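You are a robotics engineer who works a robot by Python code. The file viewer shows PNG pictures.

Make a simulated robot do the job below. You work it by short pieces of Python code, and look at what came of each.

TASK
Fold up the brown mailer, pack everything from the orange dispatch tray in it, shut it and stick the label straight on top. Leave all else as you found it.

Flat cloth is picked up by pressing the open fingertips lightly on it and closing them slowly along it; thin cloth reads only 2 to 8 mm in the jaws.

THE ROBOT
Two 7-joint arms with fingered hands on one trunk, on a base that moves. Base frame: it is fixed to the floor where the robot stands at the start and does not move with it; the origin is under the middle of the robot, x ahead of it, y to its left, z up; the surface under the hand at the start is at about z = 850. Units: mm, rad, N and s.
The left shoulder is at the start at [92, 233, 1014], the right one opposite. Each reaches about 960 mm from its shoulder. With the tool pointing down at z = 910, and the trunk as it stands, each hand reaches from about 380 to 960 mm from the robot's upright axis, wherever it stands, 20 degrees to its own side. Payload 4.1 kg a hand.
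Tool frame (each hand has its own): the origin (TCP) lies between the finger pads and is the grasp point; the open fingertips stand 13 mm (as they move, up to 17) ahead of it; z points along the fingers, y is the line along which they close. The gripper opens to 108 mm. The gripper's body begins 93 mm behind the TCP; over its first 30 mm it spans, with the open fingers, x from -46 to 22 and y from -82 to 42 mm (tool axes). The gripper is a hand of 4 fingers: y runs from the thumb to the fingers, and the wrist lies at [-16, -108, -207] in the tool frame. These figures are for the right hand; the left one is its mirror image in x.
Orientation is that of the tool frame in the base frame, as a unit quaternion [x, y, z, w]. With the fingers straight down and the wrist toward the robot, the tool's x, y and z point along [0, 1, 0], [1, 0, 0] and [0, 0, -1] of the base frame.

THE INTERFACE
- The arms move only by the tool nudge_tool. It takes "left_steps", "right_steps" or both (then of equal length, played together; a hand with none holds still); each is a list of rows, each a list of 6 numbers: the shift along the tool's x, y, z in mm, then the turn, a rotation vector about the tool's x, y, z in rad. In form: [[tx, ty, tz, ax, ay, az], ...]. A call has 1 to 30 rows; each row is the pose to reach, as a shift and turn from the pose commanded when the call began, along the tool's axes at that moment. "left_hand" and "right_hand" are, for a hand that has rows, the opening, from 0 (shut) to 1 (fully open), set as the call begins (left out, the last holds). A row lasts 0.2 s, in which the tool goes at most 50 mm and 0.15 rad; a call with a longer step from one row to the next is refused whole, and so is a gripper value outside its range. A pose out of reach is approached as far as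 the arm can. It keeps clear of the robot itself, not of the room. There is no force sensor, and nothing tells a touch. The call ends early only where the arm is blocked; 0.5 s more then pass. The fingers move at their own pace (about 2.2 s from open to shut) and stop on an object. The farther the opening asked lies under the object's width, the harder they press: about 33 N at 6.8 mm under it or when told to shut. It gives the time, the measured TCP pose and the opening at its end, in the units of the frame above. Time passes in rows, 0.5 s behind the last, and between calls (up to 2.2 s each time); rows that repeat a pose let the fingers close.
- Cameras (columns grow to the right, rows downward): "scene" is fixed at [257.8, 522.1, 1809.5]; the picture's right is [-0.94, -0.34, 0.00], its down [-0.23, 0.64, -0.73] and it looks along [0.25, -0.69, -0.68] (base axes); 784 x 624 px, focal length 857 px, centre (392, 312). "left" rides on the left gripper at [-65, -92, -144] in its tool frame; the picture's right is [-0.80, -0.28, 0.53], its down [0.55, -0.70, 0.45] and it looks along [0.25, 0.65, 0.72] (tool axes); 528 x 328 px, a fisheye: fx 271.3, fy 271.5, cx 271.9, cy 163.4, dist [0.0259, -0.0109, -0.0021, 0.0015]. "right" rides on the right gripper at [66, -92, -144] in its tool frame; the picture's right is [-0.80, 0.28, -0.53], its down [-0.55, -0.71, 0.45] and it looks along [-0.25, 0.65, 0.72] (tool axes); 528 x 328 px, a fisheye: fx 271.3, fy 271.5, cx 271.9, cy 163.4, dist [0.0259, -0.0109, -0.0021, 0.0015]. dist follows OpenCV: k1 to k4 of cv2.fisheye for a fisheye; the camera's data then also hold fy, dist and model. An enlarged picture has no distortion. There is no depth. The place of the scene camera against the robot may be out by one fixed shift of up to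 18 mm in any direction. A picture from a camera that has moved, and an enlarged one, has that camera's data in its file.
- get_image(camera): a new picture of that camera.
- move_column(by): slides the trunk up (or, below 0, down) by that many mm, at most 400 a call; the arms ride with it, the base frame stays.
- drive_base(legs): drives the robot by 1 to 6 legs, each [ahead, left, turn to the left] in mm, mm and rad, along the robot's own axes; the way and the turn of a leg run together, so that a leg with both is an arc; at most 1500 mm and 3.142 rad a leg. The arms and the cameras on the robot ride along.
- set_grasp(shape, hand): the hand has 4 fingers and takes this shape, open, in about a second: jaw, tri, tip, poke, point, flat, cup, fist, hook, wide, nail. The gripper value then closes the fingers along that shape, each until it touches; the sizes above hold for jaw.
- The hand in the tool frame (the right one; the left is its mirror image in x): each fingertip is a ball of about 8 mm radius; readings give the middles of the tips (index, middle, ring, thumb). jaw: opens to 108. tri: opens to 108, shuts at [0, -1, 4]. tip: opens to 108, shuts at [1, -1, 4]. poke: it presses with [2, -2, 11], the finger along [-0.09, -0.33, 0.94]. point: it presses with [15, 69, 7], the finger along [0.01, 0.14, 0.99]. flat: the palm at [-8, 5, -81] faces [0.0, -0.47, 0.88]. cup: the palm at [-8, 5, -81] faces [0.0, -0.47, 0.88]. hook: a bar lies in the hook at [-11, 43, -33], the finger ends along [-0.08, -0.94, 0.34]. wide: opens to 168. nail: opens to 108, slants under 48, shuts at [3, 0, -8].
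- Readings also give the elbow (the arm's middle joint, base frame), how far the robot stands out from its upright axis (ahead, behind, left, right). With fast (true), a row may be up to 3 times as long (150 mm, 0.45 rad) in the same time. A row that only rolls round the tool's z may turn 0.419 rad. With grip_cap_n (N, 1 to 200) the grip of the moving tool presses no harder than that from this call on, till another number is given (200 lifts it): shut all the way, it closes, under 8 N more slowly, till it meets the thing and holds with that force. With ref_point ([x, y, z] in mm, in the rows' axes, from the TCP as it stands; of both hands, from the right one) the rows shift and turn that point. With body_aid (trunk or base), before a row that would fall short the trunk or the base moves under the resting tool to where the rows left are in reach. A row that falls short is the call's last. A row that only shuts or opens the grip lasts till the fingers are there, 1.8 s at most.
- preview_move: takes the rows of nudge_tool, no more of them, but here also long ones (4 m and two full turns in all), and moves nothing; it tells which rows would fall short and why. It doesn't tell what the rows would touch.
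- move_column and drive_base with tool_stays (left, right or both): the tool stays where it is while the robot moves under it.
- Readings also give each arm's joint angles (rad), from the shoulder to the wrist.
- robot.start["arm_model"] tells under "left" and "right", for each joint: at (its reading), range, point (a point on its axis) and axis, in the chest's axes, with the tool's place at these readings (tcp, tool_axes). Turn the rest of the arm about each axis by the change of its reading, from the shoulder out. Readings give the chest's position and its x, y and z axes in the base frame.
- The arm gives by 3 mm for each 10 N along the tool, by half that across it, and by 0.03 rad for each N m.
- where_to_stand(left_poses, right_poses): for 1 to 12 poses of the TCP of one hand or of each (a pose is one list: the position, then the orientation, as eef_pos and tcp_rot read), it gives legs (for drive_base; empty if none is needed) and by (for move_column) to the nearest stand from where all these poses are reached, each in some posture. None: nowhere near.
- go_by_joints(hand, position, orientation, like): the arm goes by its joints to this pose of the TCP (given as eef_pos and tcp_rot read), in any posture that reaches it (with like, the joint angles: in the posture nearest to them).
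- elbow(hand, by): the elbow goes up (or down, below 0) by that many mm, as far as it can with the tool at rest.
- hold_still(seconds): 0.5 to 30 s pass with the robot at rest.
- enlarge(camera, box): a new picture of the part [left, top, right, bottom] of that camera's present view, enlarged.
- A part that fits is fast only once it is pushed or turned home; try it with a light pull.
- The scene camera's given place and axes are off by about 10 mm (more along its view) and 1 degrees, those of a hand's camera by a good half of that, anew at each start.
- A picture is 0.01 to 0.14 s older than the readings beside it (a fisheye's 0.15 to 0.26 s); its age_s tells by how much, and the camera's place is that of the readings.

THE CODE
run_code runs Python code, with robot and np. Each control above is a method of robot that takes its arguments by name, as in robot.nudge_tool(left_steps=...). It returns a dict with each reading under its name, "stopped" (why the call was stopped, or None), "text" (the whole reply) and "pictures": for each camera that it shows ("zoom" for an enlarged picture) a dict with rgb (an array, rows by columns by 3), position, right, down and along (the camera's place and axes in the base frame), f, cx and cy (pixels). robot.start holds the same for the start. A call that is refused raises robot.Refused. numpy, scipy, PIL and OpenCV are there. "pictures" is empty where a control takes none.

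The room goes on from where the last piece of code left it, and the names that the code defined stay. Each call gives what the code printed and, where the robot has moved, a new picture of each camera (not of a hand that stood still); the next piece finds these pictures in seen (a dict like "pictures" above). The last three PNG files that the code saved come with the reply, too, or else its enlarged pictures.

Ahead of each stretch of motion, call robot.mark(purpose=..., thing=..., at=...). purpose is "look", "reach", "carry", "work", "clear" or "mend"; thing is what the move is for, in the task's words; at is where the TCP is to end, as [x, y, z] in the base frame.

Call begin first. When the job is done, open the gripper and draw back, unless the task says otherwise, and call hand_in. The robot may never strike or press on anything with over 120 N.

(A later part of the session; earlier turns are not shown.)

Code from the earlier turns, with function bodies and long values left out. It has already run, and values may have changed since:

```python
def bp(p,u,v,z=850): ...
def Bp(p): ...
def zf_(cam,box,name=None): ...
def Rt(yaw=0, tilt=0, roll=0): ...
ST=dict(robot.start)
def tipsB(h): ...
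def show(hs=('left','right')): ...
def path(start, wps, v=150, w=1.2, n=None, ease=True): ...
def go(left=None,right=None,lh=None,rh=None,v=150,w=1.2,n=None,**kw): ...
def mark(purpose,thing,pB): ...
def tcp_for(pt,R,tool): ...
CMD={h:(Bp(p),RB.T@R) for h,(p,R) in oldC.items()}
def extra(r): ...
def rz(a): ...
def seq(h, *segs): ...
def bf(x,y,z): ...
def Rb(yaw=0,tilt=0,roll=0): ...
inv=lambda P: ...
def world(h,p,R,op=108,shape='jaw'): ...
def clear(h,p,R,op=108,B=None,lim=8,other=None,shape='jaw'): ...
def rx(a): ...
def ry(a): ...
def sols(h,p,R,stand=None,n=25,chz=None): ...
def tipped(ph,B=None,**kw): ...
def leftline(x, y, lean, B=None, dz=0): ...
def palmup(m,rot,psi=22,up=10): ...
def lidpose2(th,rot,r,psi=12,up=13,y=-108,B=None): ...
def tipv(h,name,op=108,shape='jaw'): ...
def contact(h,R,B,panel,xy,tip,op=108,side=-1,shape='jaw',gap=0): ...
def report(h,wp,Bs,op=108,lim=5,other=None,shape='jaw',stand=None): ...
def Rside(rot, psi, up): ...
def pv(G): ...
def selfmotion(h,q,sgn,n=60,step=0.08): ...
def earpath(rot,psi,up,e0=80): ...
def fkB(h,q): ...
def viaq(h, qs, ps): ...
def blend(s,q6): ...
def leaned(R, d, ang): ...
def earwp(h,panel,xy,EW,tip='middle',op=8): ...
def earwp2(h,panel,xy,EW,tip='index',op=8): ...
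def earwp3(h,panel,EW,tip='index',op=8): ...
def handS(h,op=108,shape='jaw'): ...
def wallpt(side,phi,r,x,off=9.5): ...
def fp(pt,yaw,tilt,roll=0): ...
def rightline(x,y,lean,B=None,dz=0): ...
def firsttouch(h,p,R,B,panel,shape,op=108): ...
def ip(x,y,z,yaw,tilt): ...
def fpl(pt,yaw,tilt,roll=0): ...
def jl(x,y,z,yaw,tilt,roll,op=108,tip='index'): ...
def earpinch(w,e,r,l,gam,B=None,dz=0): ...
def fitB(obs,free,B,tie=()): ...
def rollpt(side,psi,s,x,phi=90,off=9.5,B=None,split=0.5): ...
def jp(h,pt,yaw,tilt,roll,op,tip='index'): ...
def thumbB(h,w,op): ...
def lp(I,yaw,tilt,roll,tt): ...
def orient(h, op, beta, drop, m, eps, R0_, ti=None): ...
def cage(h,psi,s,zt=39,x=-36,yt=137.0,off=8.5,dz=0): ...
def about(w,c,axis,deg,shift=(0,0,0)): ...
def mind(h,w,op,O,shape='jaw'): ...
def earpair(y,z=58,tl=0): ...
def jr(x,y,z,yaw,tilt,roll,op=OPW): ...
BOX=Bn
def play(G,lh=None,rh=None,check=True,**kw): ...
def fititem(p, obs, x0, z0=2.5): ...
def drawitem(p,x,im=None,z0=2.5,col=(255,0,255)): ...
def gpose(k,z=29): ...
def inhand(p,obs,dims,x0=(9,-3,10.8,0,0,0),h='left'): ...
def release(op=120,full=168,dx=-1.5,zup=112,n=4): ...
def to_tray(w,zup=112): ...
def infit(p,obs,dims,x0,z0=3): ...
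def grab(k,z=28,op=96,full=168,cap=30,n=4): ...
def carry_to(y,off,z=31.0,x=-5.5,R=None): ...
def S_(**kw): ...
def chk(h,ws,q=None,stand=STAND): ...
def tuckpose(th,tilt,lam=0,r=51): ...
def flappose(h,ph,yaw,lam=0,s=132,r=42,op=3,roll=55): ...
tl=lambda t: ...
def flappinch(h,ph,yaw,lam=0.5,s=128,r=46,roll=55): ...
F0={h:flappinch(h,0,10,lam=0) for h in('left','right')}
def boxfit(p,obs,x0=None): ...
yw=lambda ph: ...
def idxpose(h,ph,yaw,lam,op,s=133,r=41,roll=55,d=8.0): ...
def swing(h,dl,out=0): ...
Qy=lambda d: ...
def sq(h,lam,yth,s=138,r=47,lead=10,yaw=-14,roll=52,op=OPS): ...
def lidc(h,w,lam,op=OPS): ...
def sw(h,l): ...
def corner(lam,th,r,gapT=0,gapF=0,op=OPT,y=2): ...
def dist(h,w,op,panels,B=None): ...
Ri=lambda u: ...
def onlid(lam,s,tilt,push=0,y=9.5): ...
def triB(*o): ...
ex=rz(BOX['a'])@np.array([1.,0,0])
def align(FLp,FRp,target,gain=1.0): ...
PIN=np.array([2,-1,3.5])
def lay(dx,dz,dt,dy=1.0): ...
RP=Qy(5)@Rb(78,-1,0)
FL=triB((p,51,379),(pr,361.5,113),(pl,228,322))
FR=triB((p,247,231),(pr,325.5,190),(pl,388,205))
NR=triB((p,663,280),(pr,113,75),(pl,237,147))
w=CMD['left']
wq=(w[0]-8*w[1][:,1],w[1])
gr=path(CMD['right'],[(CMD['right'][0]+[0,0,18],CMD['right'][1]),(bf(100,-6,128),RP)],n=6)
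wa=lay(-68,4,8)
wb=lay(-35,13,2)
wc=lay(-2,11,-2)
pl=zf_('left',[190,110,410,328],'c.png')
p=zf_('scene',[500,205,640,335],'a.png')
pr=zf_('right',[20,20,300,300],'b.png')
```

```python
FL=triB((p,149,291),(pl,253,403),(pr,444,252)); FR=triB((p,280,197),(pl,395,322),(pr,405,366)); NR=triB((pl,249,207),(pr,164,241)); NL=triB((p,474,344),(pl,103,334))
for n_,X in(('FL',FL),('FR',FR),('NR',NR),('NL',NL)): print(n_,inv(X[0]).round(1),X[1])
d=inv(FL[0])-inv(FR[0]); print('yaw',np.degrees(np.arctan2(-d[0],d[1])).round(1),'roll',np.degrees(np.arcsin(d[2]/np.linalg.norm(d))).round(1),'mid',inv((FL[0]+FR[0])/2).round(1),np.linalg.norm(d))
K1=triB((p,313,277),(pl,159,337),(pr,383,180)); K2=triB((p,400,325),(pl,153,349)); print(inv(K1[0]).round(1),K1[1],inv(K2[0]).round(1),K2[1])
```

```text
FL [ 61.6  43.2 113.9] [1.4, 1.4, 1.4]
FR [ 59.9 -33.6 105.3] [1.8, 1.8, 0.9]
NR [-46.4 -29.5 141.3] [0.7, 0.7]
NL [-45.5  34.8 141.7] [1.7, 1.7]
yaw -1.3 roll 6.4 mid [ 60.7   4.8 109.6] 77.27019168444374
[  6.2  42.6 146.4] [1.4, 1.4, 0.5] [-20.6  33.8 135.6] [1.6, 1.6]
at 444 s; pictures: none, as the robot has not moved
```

```python
Lh=align(FL[0],FR[0],bf(58,0,101),gain=0.9); pin0=Lh[0]+Lh[1]@PIN; print(inv(pin0).round(1),(rz(-BOX['a'])@Lh[1]).round(2))
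wA=[lay(0,0,0,0),lay(0,-16,0,0),lay(-1,-23,6,0),lay(-2.5,-29,13,0)]
print([clear('left',*w,0,lim=8) for w in wA])
mark('carry','label',wA[-1][0])
play({'left':path(CMD['left'],wA,v=35)})
show(['left']); print(inv(tipsB('left')).round(1).tolist())
p=zf_('scene',[500,215,640,335],'a.png')
pr=zf_('right',[20,20,300,300],'b.png')
```

```text
[-38.3  -4.4 149.2] [[-0.    0.14  0.99]
 [ 1.   -0.05  0.01]
 [ 0.05  0.99 -0.14]]
[[], [], [], []]
left t 445.9 tcp [-147.58   77.24  122.  ] dev [ 0.47  1.81 -0.23] rotdev [-0.29 -0.36 -0.15] open 0.0 
   q [ 0.83  0.56 -1.5   1.94 -1.01 -1.63  1.68] elbow [-359.  439.  111.] 
   tips [[-142.6, 68.6, 123.8], [-141.5, 86.8, 126.0], [-145.0, 104.0, 123.2], [-147.3, 76.5, 113.4]] 
   tool tips [[-8.2, 4.0, 4.4], [10.1, 5.2, 4.0], [26.9, 0.3, 1.0], [-1.1, -7.9, 3.3]]
[[-37.9, -13.0, 123.8], [-37.6, 5.2, 126.0], [-41.9, 22.2, 123.2], [-43.0, -5.3, 113.4]]
at 446 s; pictures: scene, left, a.png, b.png
```

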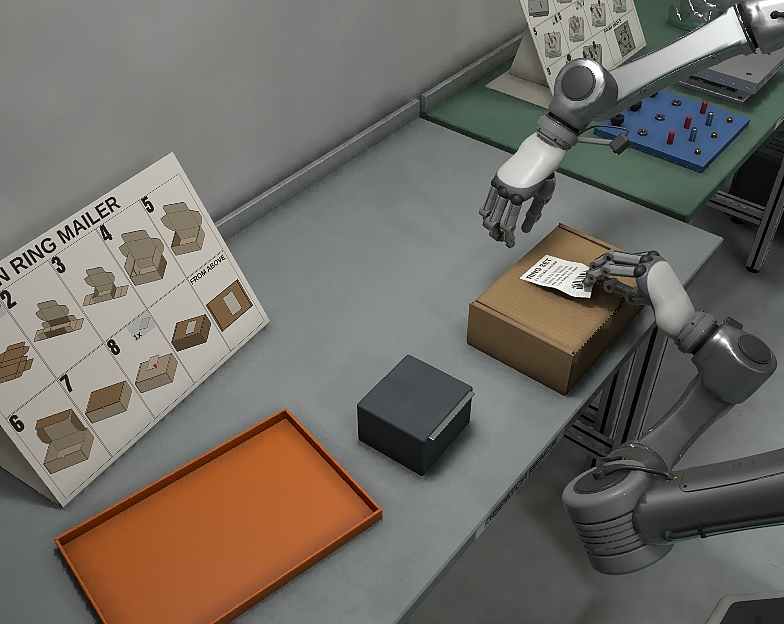

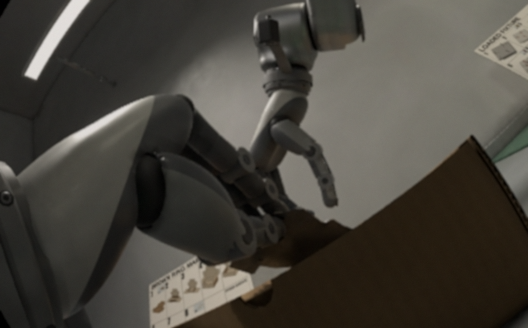

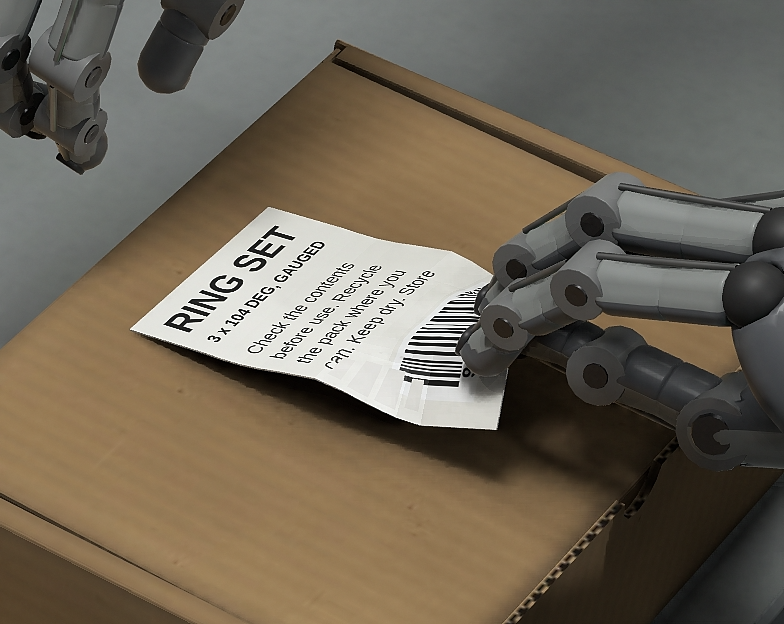

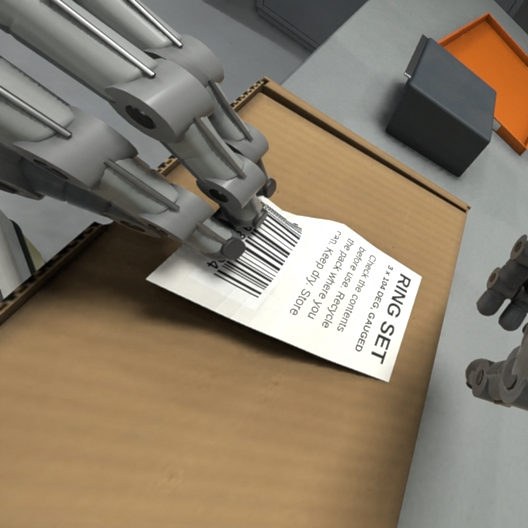

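```python
def edge(obs,z=85):
    for nm,pp_,a,b in obs:
        A_=inv(Bp(bp(pp_,*a,850+z))); B_=inv(Bp(bp(pp_,*b,850+z))); d=A_-B_; print(nm,A_.round(1),B_.round(1),'angle',np.degrees(np.arctan2(-d[0],d[1])).round(1),'len',np.linalg.norm(d).round(1))
edge([('scene',p,(130,329),(269,207.5)),('right',pr,(422,277),(389,381.5))])
print([inv(triB(*o)[0]).round(1) for o in[((p,130,329),(pr,422,277)),((p,269,207.5),(pr,389,381.5)),((p,305,378),(pr,353,225)),((p,388,242),(pr,308,353))]])
```

```text
scene [61.1 35.6 85. ] [ 59.8 -40.2  85. ] angle -0.9 len 75.8
right [62.5 37.6 85. ] [ 61.2 -38.7  85. ] angle -0.9 len 76.3
[array([61.3, 36.6, 86.1]), array([ 60.1, -39.2,  86. ]), array([  3.1,  39.4, 100.8]), array([ 15.7, -38.2,  94.1])]
at 446 s; pictures: none, as the robot has not moved
```

```python
TI=np.array([9,21.3,4.3]); TM=np.array([-10,21.3,4.2])
def dab(x,y,h,tilt=2.0,lean=-0.8,yaw=90):
    # x,y: point between index and middle tips; h: height of the tips' undersides over the lid
    R=Qy(lean)@Rb(yaw,tilt,0); zl=83.6+0.012*x
    return tcp_for(bf(x,y,zl+8+h),R,(TI+TM)/2)+[0,1.2,-0.5],R
wB=lay(-6,-38,22,0.8)
print(clear('left',*wB,0,lim=10),mind('left',wB,0,world('right',*dab(24,0,-5),28)))
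gl=path(CMD['left'],[wB],n=5)
gr=seq('right',([dab(52,22,24),dab(42,22,10)],dict(n=6)),([dab(42,22,-5.5)],dict(n=3)))+[dab(42,22,-5.5)]*2
mark('work','label: press it on',gr[-1][0])
play({'left':gl,'right':gr})
show()
for h in F0: print(h,inv(tipsB(h)).round(1).tolist())
p=zf_('scene',[500,215,640,335],'a.png')
pr=zf_('right',[100,100,330,328],'b.png')
```

```text
['thumb/lid 9'] (36, 'middletip', 'index')
left t 449.4 tcp [-152.61   77.54  113.6 ] dev [-1.46  1.17 -0.07] rotdev [-0.16 -0.22 -0.09] open 0.0 
   q [ 0.83  0.57 -1.46  2.02 -0.85 -1.63  1.61] elbow [-361.  440.  111.] 
   tips [[-146.9, 68.2, 113.3], [-147.0, 87.2, 115.3], [-151.2, 105.3, 114.8], [-153.7, 76.9, 105.1]] 
   tool tips [[-9.0, 3.2, 5.4], [10.1, 3.5, 3.7], [27.8, -0.3, -0.3], [-1.1, -7.9, 3.3]]
right t 449.4 tcp [-63.4  78.6  98.7] dev [-0.83 -1.18  9.09] rotdev [-0.52  0.07 -0.06] open 27.6 
   q [ 1.82  0.55 -2.23  1.22  0.06  0.71  1.57] elbow [-300. -218.  442.] 
   tips [[-71.8, 100.0, 95.2], [-53.0, 101.0, 95.2], [-35.4, 99.2, 97.7], [-63.4, 56.7, 94.8]] 
   tool tips [[9.3, 20.9, 4.2], [-9.4, 22.8, 4.0], [-27.0, 21.9, 1.2], [-1.1, -22.0, 3.3]]
left [[-42.3, -13.7, 113.3], [-43.2, 5.4, 115.3], [-48.2, 23.2, 114.8], [-49.4, -5.2, 105.1]]
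right [[31.4, 21.6, 95.2], [50.1, 23.4, 95.2], [67.7, 22.4, 97.7], [41.7, -21.4, 94.8]]
at 449 s; pictures: scene, right, left, a.png, b.png
```

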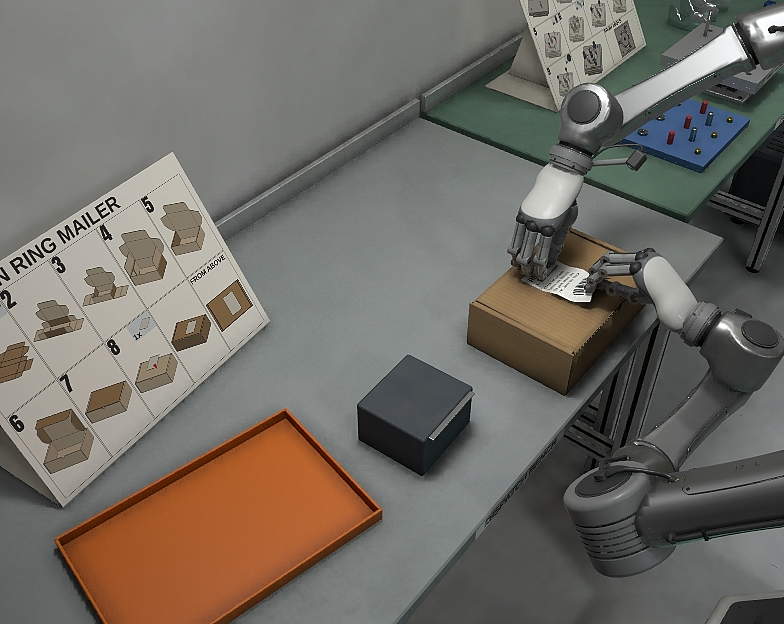

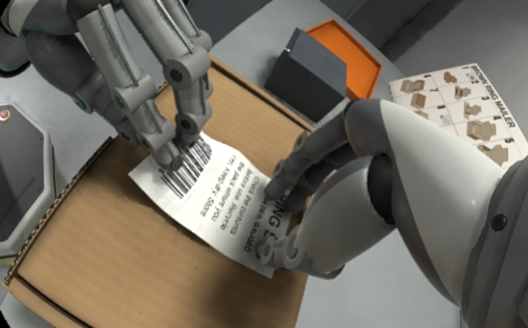

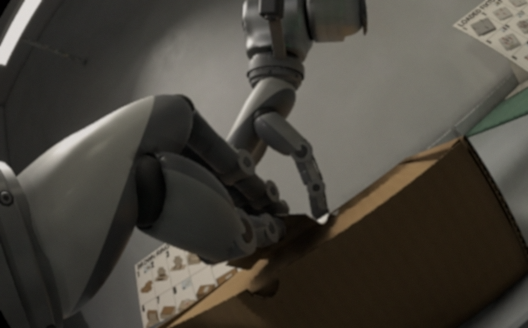

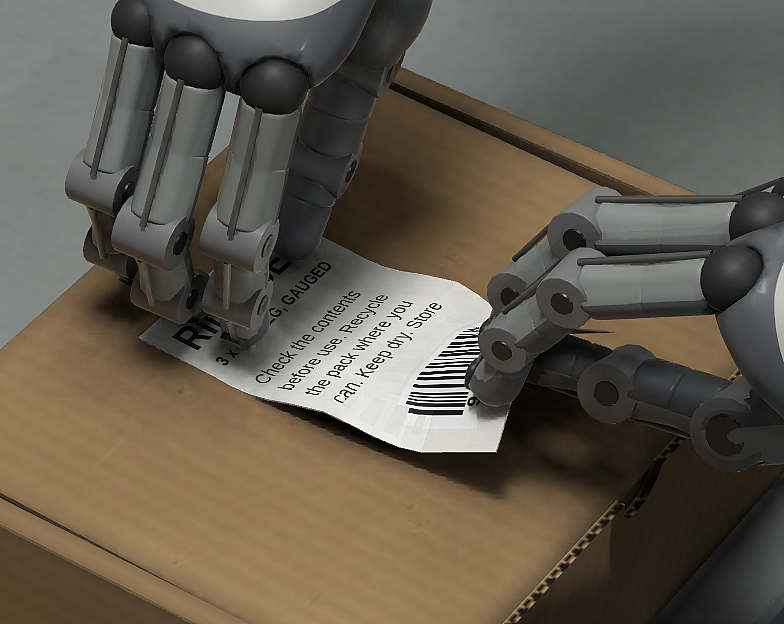

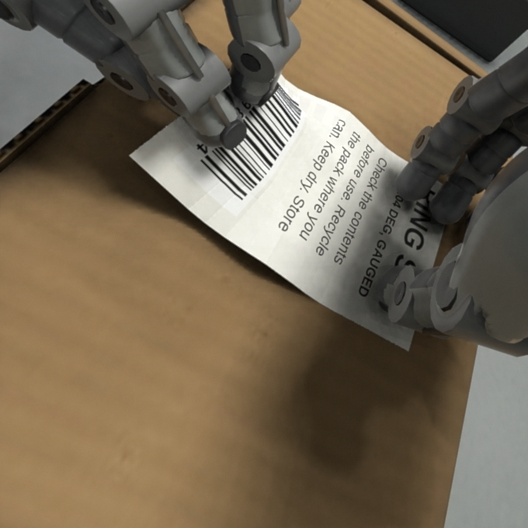

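```python
def dab(x,y,h,tilt=2.0,lean=-0.8,yaw=90):
    R=Qy(lean)@Rb(yaw,tilt,0); zl=85.0+0.012*x
    return tcp_for(bf(x,y,zl+8+h),R,(TI+TM)/2)+[0,1.2,-0.5],R
go(right=[dab(42,22,8),dab(42,12,16)],v=60)
p=zf_('scene',[500,215,640,335],'a.png')
pr=zf_('right',[100,100,330,328],'b.png')
pl=zf_('left',[240,170,400,300],'c.png')
```

```text
at 451 s; pictures: scene, right, a.png, b.png, c.png
```

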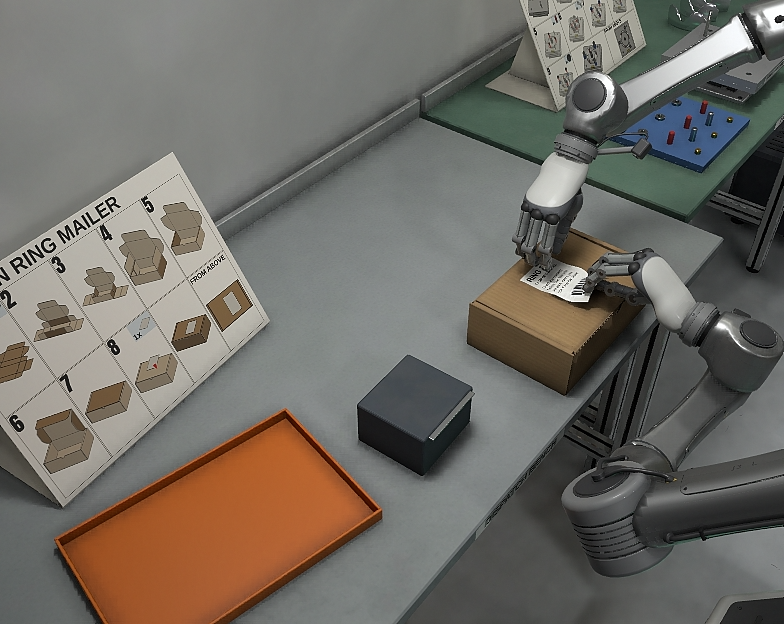

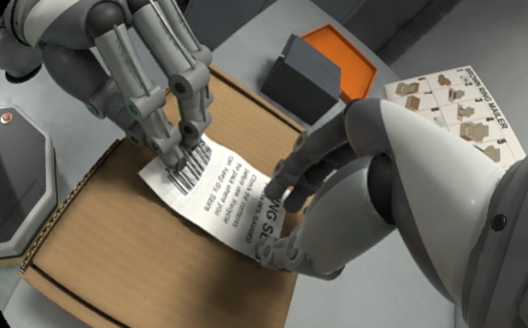

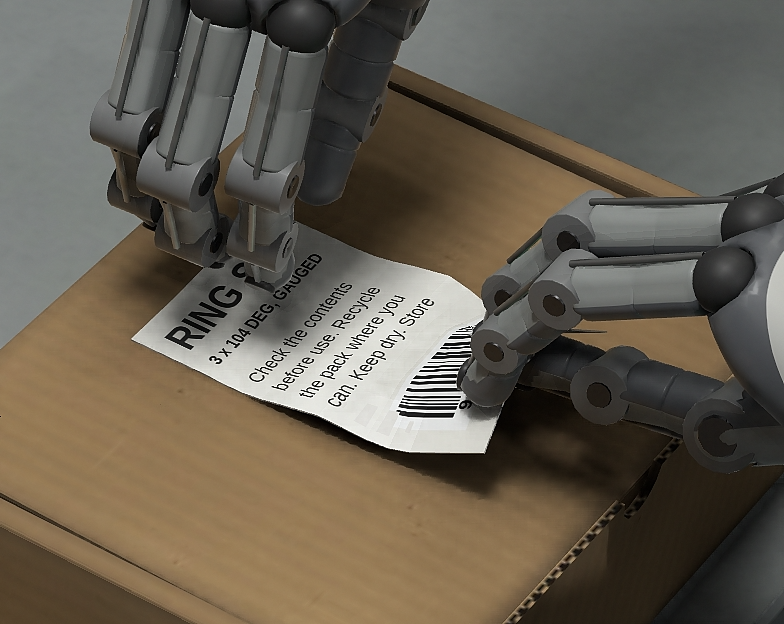

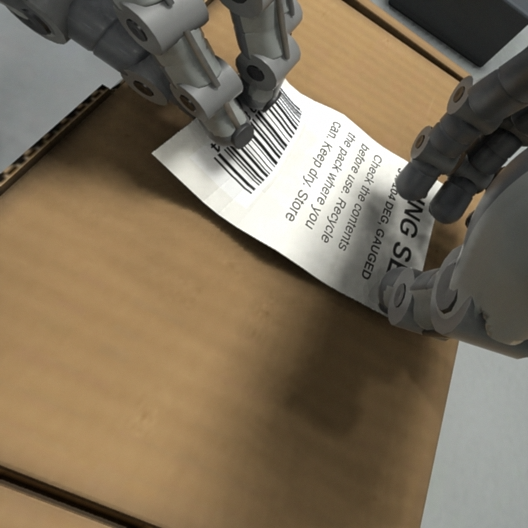

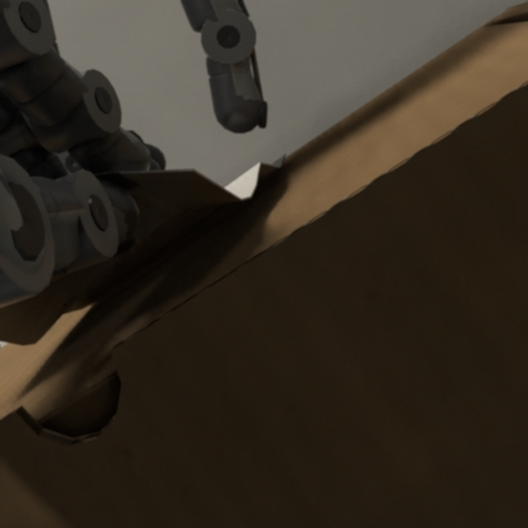

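```python
wB2=lay(6,-33.5,22,0.8)
print(inv(wB2[0]+wB2[1]@tipv('left','thumb',22)).round(1),clear('left',*wB2,22,lim=8))
d2=lambda h: dab(42,-22,h,tilt=-4)
gr=seq('right',([dab(42,-10,14,tilt=-2),d2(7)],dict(n=3)),([d2(-5)],dict(n=2)))+[d2(-5)]*3
gl=[CMD['left']]*4+path(CMD['left'],[wB2],n=4)
mark('work','label: press it on',gr[-1][0])
play({'right':gr[:5]})
play({'right':gr[5:],'left':path(CMD['left'],[wB2],n=5)},lh=22/168)
show()
for h in F0: print(h,inv(tipsB(h)).round(1).tolist())
p=zf_('scene',[500,215,640,335],'a.png')
pr=zf_('right',[100,100,330,328],'b.png')
pl=zf_('left',[220,170,400,310],'c.png')
```

```text
[-42.2  -4.  101.4] []
left t 453.6 tcp [-140.72   75.42  118.7 ] dev [-1.55 -0.41  0.53] rotdev [-0.3  -0.23 -0.17] open 29.9 
   q [ 0.84  0.57 -1.44  2.01 -0.83 -1.61  1.62] elbow [-357.  440.  116.] 
   tips [[-128.8, 64.8, 132.5], [-127.8, 83.8, 132.4], [-129.2, 102.2, 136.4], [-151.1, 79.2, 95.5]] 
   tool tips [[-9.2, 18.6, 3.9], [9.8, 17.6, 4.2], [28.3, 19.1, 0.3], [2.0, -25.5, 2.3]]
right t 453.6 tcp [-65.27  34.6   98.6 ] dev [-0.76 -1.7   4.86] rotdev [ 0.56 -0.61  0.02] open 29.2 
   q [ 1.84  0.6  -2.26  1.24 -0.05  0.74  1.63] elbow [-306. -238.  456.] 
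   tips [[-71.7, 56.7, 93.7], [-54.3, 54.8, 93.2], [-37.3, 55.2, 96.0], [-65.6, 11.6, 97.5]] 
   tool tips [[7.4, 22.0, 3.6], [-10.1, 20.9, 4.1], [-27.0, 21.9, 1.2], [-0.7, -22.9, 2.5]]
left [[-24.0, -16.3, 132.5], [-23.8, 2.8, 132.4], [-26.1, 21.2, 136.4], [-46.9, -2.9, 95.5]]
right [[33.4, -21.7, 93.7], [50.9, -22.9, 93.2], [67.8, -21.7, 96.0], [41.6, -66.5, 97.5]]
at 454 s; pictures: scene, right, left, a.png, b.png, c.png
```

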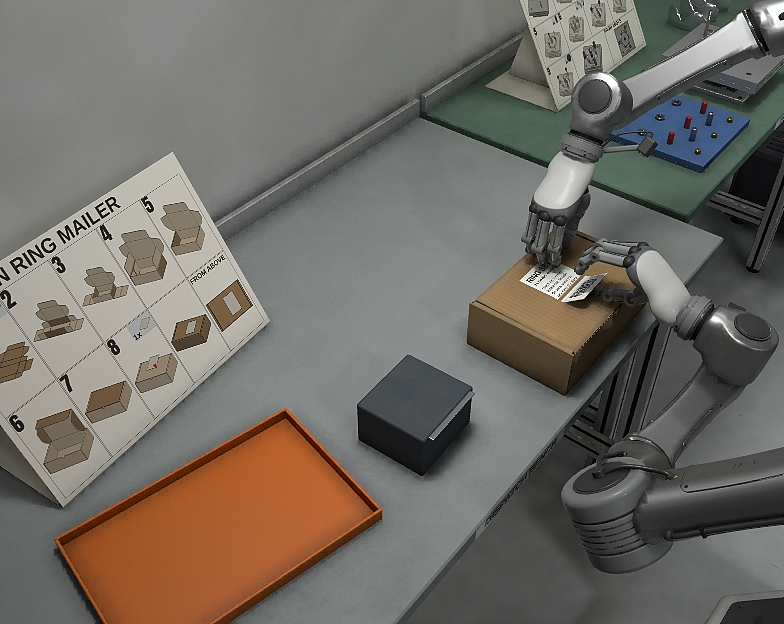

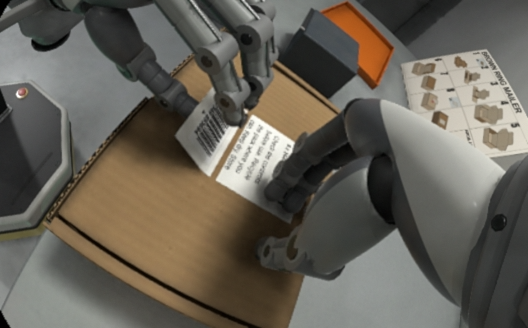

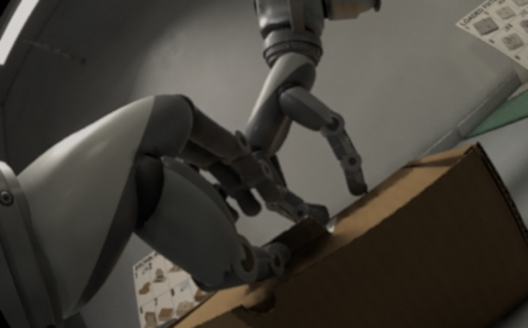

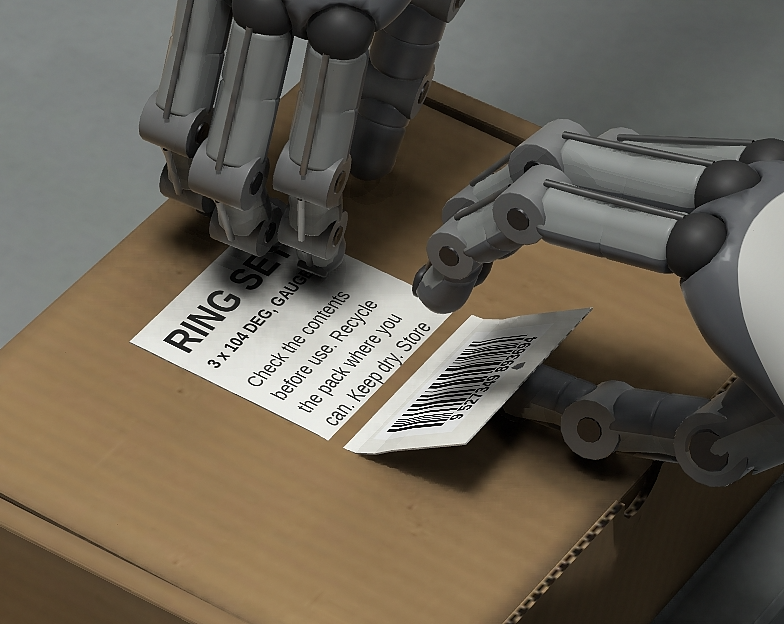

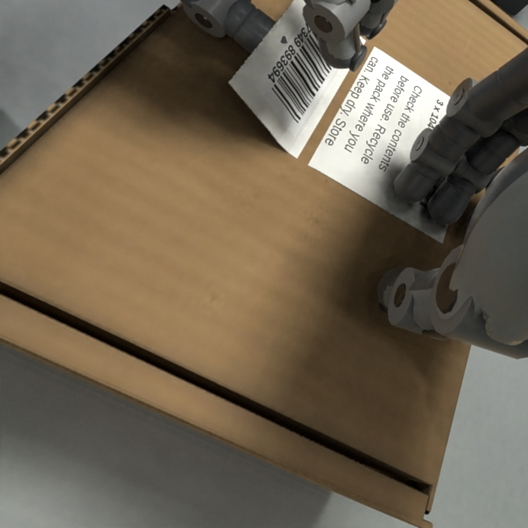

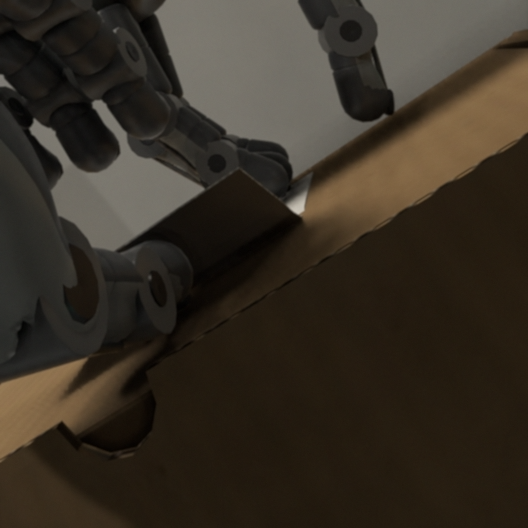

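```python
d3=lambda h: dab(17,-22,h,tilt=-4); d4=lambda h: dab(17,22,h,tilt=2)
wl1=(CMD['left'][0]-4*ex+[0,0,1],CMD['left'][1])
print(mind('left',wl1,30,world('right',*d3(0),28)),mind('left',wl1,30,world('right',*d4(0),28)))
gr=seq('right',([d2(8)],dict(n=2)),([d3(8)],dict(n=2)),([d3(-5)],dict(n=2)),([d3(-5)],dict(n=1)),([d3(8)],dict(n=2)),([d4(8)],dict(n=3)),([d4(-5.5)],dict(n=2)),([d4(-5.5)],dict(n=1)))
mark('work','label: press it on',gr[-1][0])
play({'right':gr,'left':path(CMD['left'],[wl1],n=3)})
show()
for h in F0: print(h,inv(tipsB(h)).round(1).tolist())
p=zf_('scene',[500,215,640,335],'a.png')
pr=zf_('right',[100,70,330,300],'b.png')
```

```text
(14, 'indextip', 'index') (17, 'ringtip', 'index')
left t 457.3 tcp [-142.14   77.59  118.4 ] dev [ 1.02  1.59 -0.77] rotdev [-0.23 -0.29 -0.12] open 20.4 
   q [ 0.83  0.57 -1.44  2.02 -0.83 -1.62  1.61] elbow [-359.  439.  114.] 
   tips [[-130.1, 66.9, 131.8], [-129.2, 85.9, 132.1], [-130.7, 104.4, 136.2], [-148.3, 79.8, 100.0]] 
   tool tips [[-9.2, 18.3, 4.2], [9.8, 17.6, 4.2], [28.3, 19.1, 0.3], [0.9, -19.2, 3.6]]
right t 457.3 tcp [-87.84  79.29  97.1 ] dev [-0.3  -1.63  6.39] rotdev [-0.49 -0.16 -0.04] open 30.0 
   q [ 1.81  0.61 -2.18  1.33 -0.04  0.64  1.63] elbow [-305. -243.  447.] 
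   tips [[-96.1, 101.5, 93.1], [-77.1, 101.1, 93.8], [-59.9, 99.9, 96.2], [-88.2, 56.5, 94.0]] 
   tool tips [[9.2, 21.7, 4.7], [-9.8, 22.2, 3.8], [-27.0, 21.9, 1.2], [-0.7, -22.9, 2.5]]
left [[-25.4, -14.1, 131.8], [-25.4, 4.9, 132.1], [-27.7, 23.3, 136.2], [-44.2, -2.1, 100.0]]
right [[7.0, 22.0, 93.1], [26.1, 22.4, 93.8], [43.3, 22.0, 96.2], [16.9, -22.7, 94.0]]
at 457 s; pictures: scene, right, left, a.png, b.png
```

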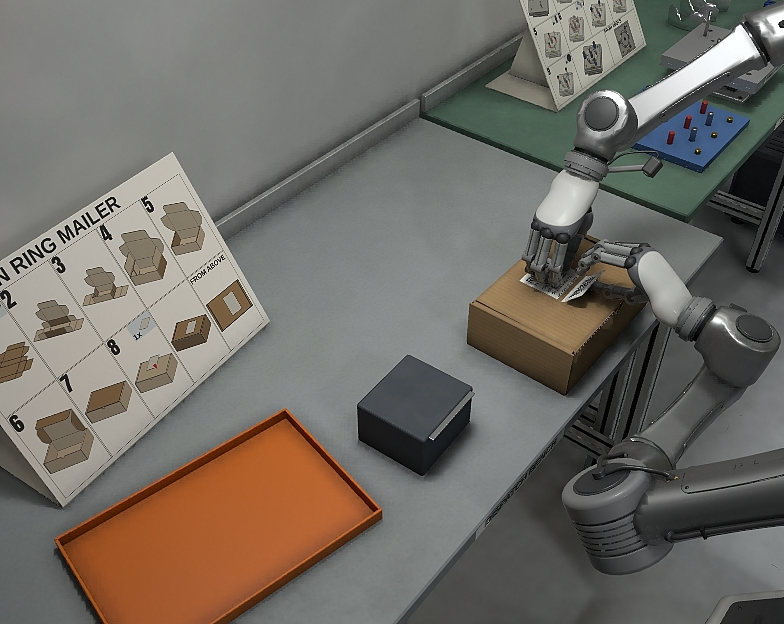

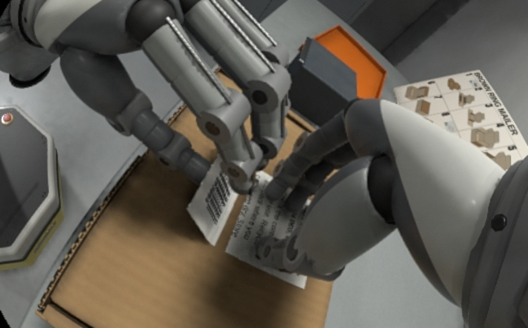

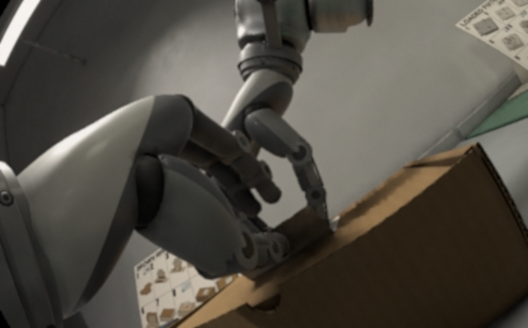

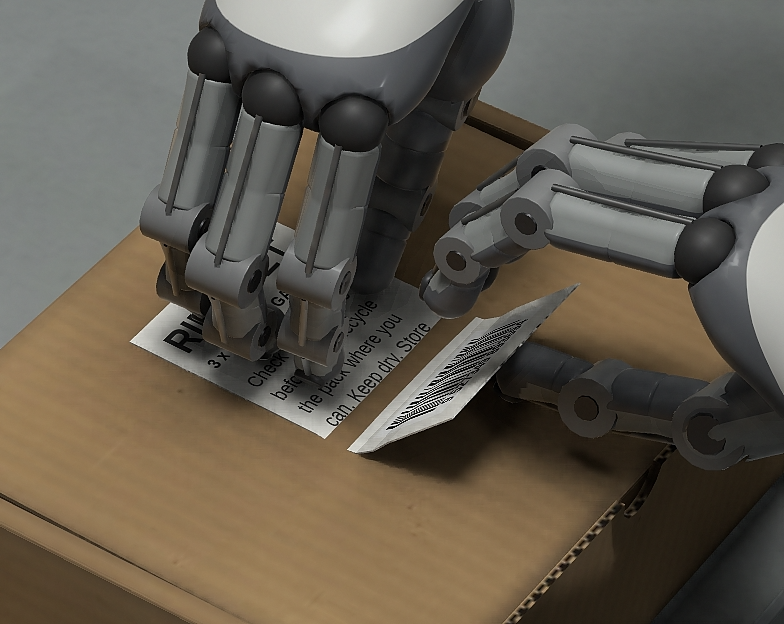

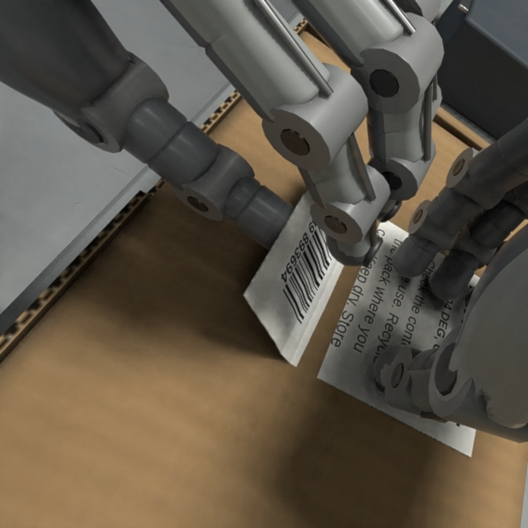

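```python
w=CMD['left']; w1=(w[0]-18*ex+[0,0,-2],w[1])
mark('clear','label',w1[0])
go(left=[w1],v=25)
for h in F0: print(h,inv(tipsB(h)).round(1).tolist())
p=zf_('scene',[500,215,640,335],'a.png')
pr=zf_('right',[100,70,330,300],'b.png')
```

```text
left [[-43.9, -15.6, 130.0], [-43.9, 3.4, 130.3], [-46.2, 21.8, 134.4], [-62.7, -3.6, 98.2]]
right [[7.1, 21.8, 93.4], [26.1, 22.3, 94.1], [43.3, 21.9, 96.5], [17.0, -21.8, 94.5]]
at 458 s; pictures: scene, left, a.png, b.png
```

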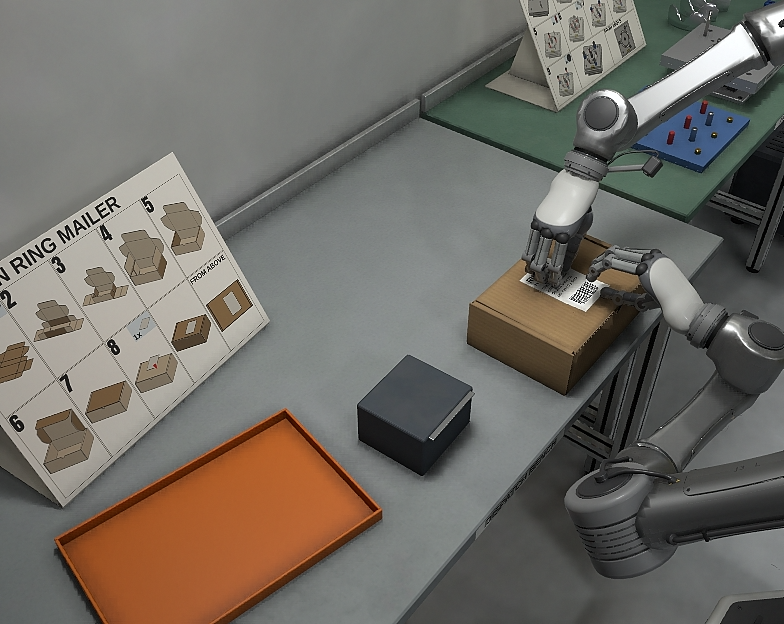

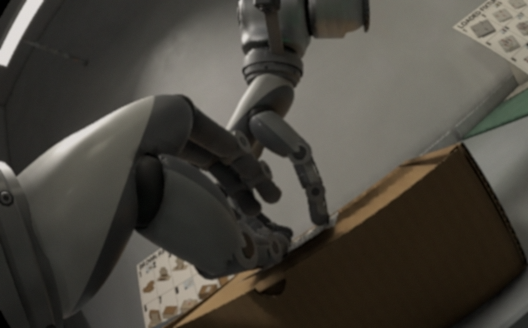

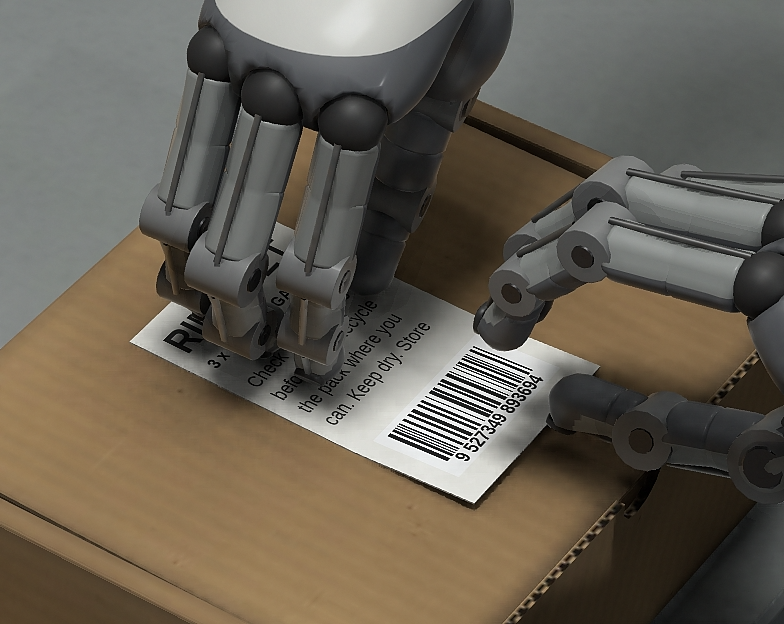

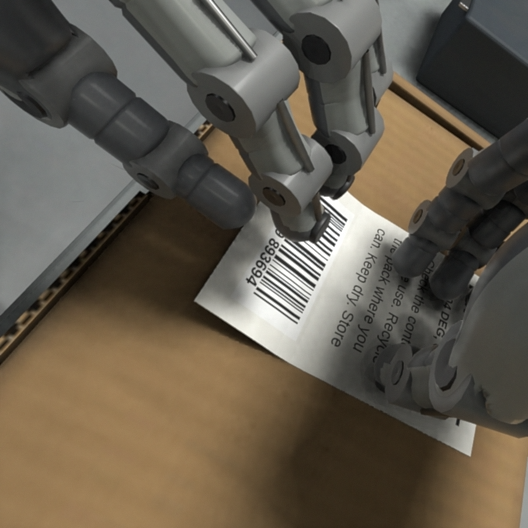

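```python
w=CMD['left']
endL=(np.array([-300,300,190.]),Rt(-5,45,0))
gl=path(w,[(w[0]-40*ex+[0,0,25],w[1]),(np.array([-270,170,175.]),Rt(-3,52,0)),endL],v=170)
def tap(x,y,tilt,nmove=2,f=-5): return [([dab(x,y,8,tilt=tilt)],dict(n=nmove)),([dab(x,y,f,tilt=tilt)],dict(n=2)),([dab(x,y,f,tilt=tilt)],dict(n=1)),([dab(x,y,8,tilt=tilt)],dict(n=2))]
gr=seq('right',([d4(8)],dict(n=2)),*tap(-36,24,2,4,-6),*tap(-36,-25,-4,3,-6))
print(len(gl),len(gr),pv({'left':gl,'right':gr}))
print([mind('left',gl[min(i,len(gl)-1)],25,world('right',*w_,28))[0] for i,w_ in enumerate(gr[:8])],[c for w_ in gl for c in clear('left',*w_,25,lim=8)])
mark('work','label: press it on',gr[-1][0])
play({'left':gl,'right':gr})
show()
p=zf_('scene',[500,225,630,335],'a.png')
pr=zf_('right',[140,100,370,328],'b.png')
```

```text
Traceback (most recent call last):
  File "code259", line 6, in <module>
    print(len(gl),len(gr),pv({'left':gl,'right':gr}))
                          ~~^^^^^^^^^^^^^^^^^^^^^^^^
  File "code65", line 5, in pv
    t=robot.preview_move(**a)['text']; return t.startswith('every row is in reach'),t.split('\n')[0]
      ~~~~~~~~~~~~~~~~~~^^^^^
Refused: give rows for one hand, or as many for the one as for the other
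at 458 s; pictures: none, as the robot has not moved
```

```python
print([mind('left',gl[min(i,len(gl)-1)],25,world('right',*w_,28))[0] for i,w_ in enumerate(gr[:8])],[c for w_ in gl for c in clear('left',*w_,25,lim=8)])
assert min(mind('left',gl[min(i,len(gl)-1)],25,world('right',*w_,28))[0] for i,w_ in enumerate(gr))>12
mark('work','label: press it on',gr[-1][0])
play({'left':gl,'right':gr})
show()
p=zf_('scene',[500,225,630,335],'a.png')
pr=zf_('right',[140,100,370,328],'b.png')
```

```text
[48, 77, 92, 99, 106, 126, 159, 190] []
Traceback (most recent call last):
  File "code260", line 4, in <module>
    play({'left':gl,'right':gr})
    ~~~~^^^^^^^^^^^^^^^^^^^^^^^^
  File "code167", line 6, in play
    if not ok: raise RuntimeError('NOT MOVED: '+t)
               ^^^^^^^^^^^^^^^^^^^^^^^^^^^^^^^^^^^
RuntimeError: NOT MOVED: left hand would fall short: row 5, 6, 7, 8, 9, 10, 11, 12, 13, 14, 15, 16, 17, 18, 19 (row 5: joint 4 at its end (1 is at the shoulder); short by 11.0 mm and 0.017 rad; the last pose is in reach with the trunk moved by 150.0 mm; with body_aid the robot looks for a place from which the rows are in reach)
at 458 s; pictures: scene
```

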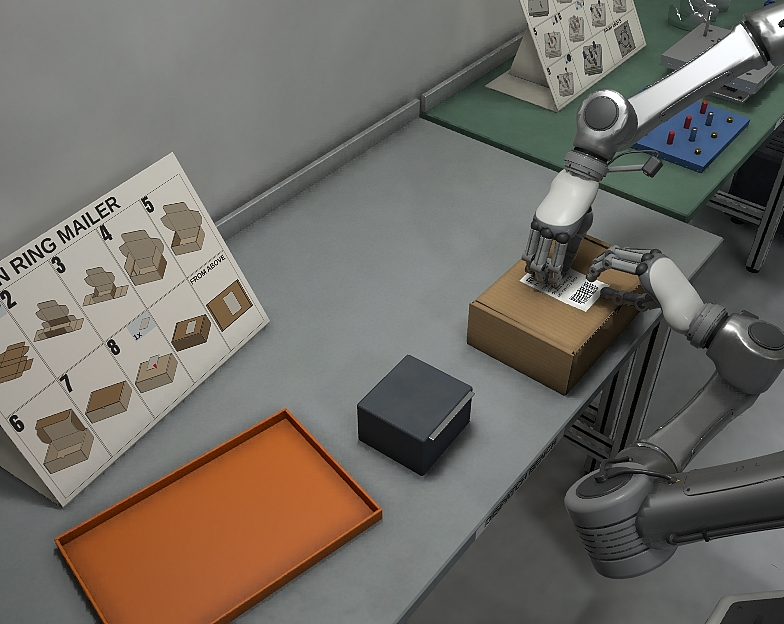

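```python
endL=(np.array([-190,340,200.]),Rt(-8,55,0))
gl=path(w,[(w[0]-36*ex+[0,0,25],w[1]),(np.array([-215,190,170.]),Rt(-4,57,0)),endL],v=170)
md=[mind('left',gl[min(i,len(gl)-1)],25,world('right',*w_,28))[0] for i,w_ in enumerate(gr)]; print(md[:8],[c for w_ in gl for c in clear('left',*w_,25,lim=8)])
assert min(md)>12
mark('work','label: press it on',gr[-1][0])
play({'left':gl,'right':gr},lh=0.5)
show()
p=zf_('scene',[500,225,630,335],'a.png')
pr=zf_('right',[140,100,370,328],'b.png')
```

```text
[48, 72, 69, 60, 68, 91, 123, 157] []
left t 463.4 tcp [-189.52  341.76  198.4 ] dev [ 0.48  1.76 -1.6 ] rotdev [-0.05 -0.1   0.12] open 85.5 
   q [ 0.37  1.5  -0.96  2.46 -0.75 -1.08  1.97] elbow [-561.  685.  288.] 
   tips [[-158.7, 328.5, 235.9], [-157.2, 347.1, 236.6], [-157.8, 364.8, 239.5], [-214.5, 350.8, 156.4]] 
   tool tips [[-8.9, 49.3, 5.1], [9.7, 49.2, 3.8], [27.1, 49.9, -0.3], [5.6, -49.3, 2.7]]
right t 463.4 tcp [-143.26   36.24  105.1 ] dev [-0.7  -0.61 -0.7 ] rotdev [ 0.05 -0.22 -0.1 ] open 26.9 
   q [ 1.94  0.73 -2.27  1.59 -0.13  0.55  1.71] elbow [-331. -271.  498.] 
   tips [[-150.8, 58.0, 99.4], [-132.8, 57.5, 98.0], [-115.3, 56.7, 102.1], [-144.1, 13.6, 103.1]] 
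   tool tips [[8.5, 21.7, 4.3], [-9.5, 22.2, 5.5], [-27.0, 21.9, 1.2], [-0.3, -22.5, 3.6]]
at 463 s; pictures: scene, right, left, a.png, b.png
```

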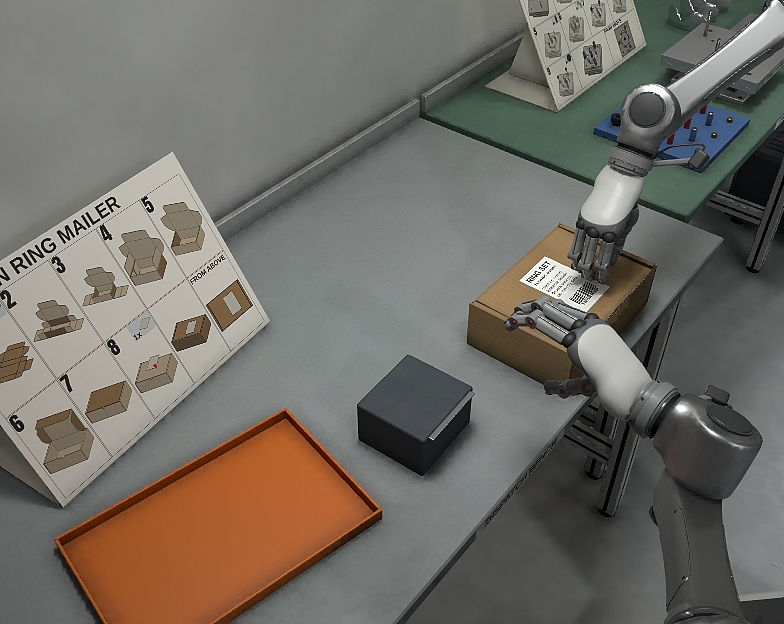

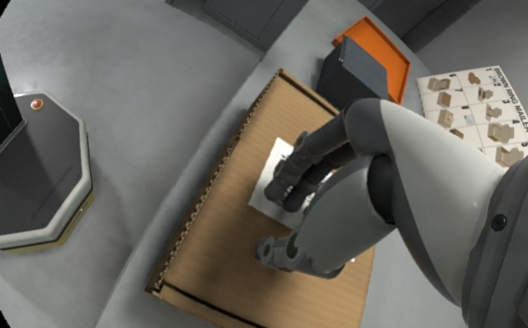

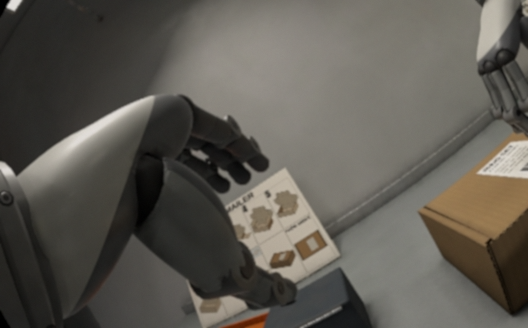

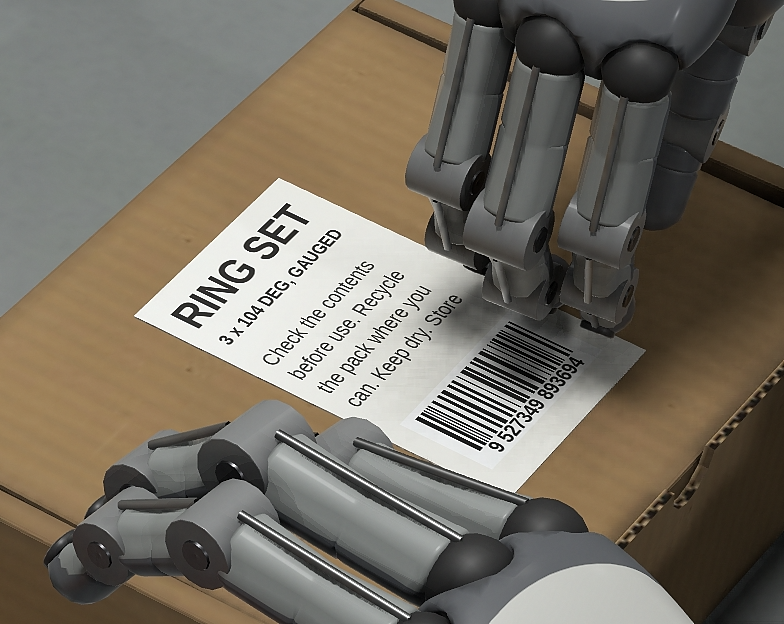

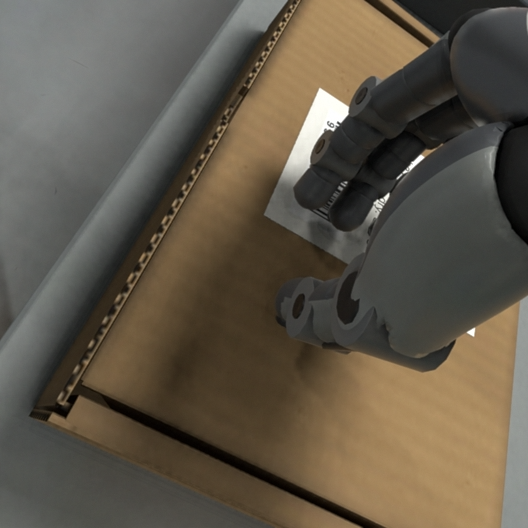

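```python
gr=seq('right',*tap(-36,0,-3,2,-6),*tap(3,0,-3,2,-5.5),*tap(42,0,-3,2,-5.5))
mark('work','label: press it on',gr[-3][0])
play({'right':gr})
endR=(bf(20,-230,215),Rb(60,0,20))
g=path(CMD['right'],[(CMD['right'][0]+[0,-12,40],CMD['right'][1]),endR],v=170)
print([c for w_ in g for c in clear('right',*w_,90,lim=8)])
mark('clear','brown mailer',endR[0])
play({'right':g},rh=1.0)
show()
p=zf_('scene',[505,240,625,325],'a.png')
pl=zf_('left',[410,100,528,230],'b.png')
pr=zf_('right',[150,60,400,310],'c.png')
```

```text
[]
left t 470.3 tcp [-189.32  340.46  197.9 ] dev [ 0.68  0.46 -2.1 ] rotdev [-0.05 -0.1   0.12] open 85.5 
   q [ 0.37  1.49 -0.96  2.45 -0.76 -1.08  1.97] elbow [-561.  685.  288.] 
   tips [[-158.5, 327.2, 235.4], [-157.0, 345.8, 236.1], [-157.6, 363.5, 239.0], [-214.3, 349.5, 155.9]] 
   tool tips [[-8.9, 49.3, 5.1], [9.7, 49.2, 3.8], [27.1, 49.9, -0.3], [5.6, -49.3, 2.7]]
right t 470.3 tcp [ -95.31 -152.89  215.1 ] dev [-0.75 -2.12  0.1 ] rotdev [ 0.14 -0.05 -0.15] open 103.7 
   q [ 1.86  1.09 -2.19  1.33 -0.13  0.97  2.08] elbow [-396. -393.  491.] 
   tips [[-69.9, -94.9, 214.7], [-55.7, -105.7, 207.9], [-39.4, -115.3, 205.4], [-123.5, -207.4, 211.3]] 
   tool tips [[9.2, 62.5, 3.9], [-9.8, 61.1, 4.3], [-28.4, 61.8, 0.1], [-6.7, -61.1, 1.4]]
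at 470 s; pictures: scene, right, a.png, b.png, c.png
```

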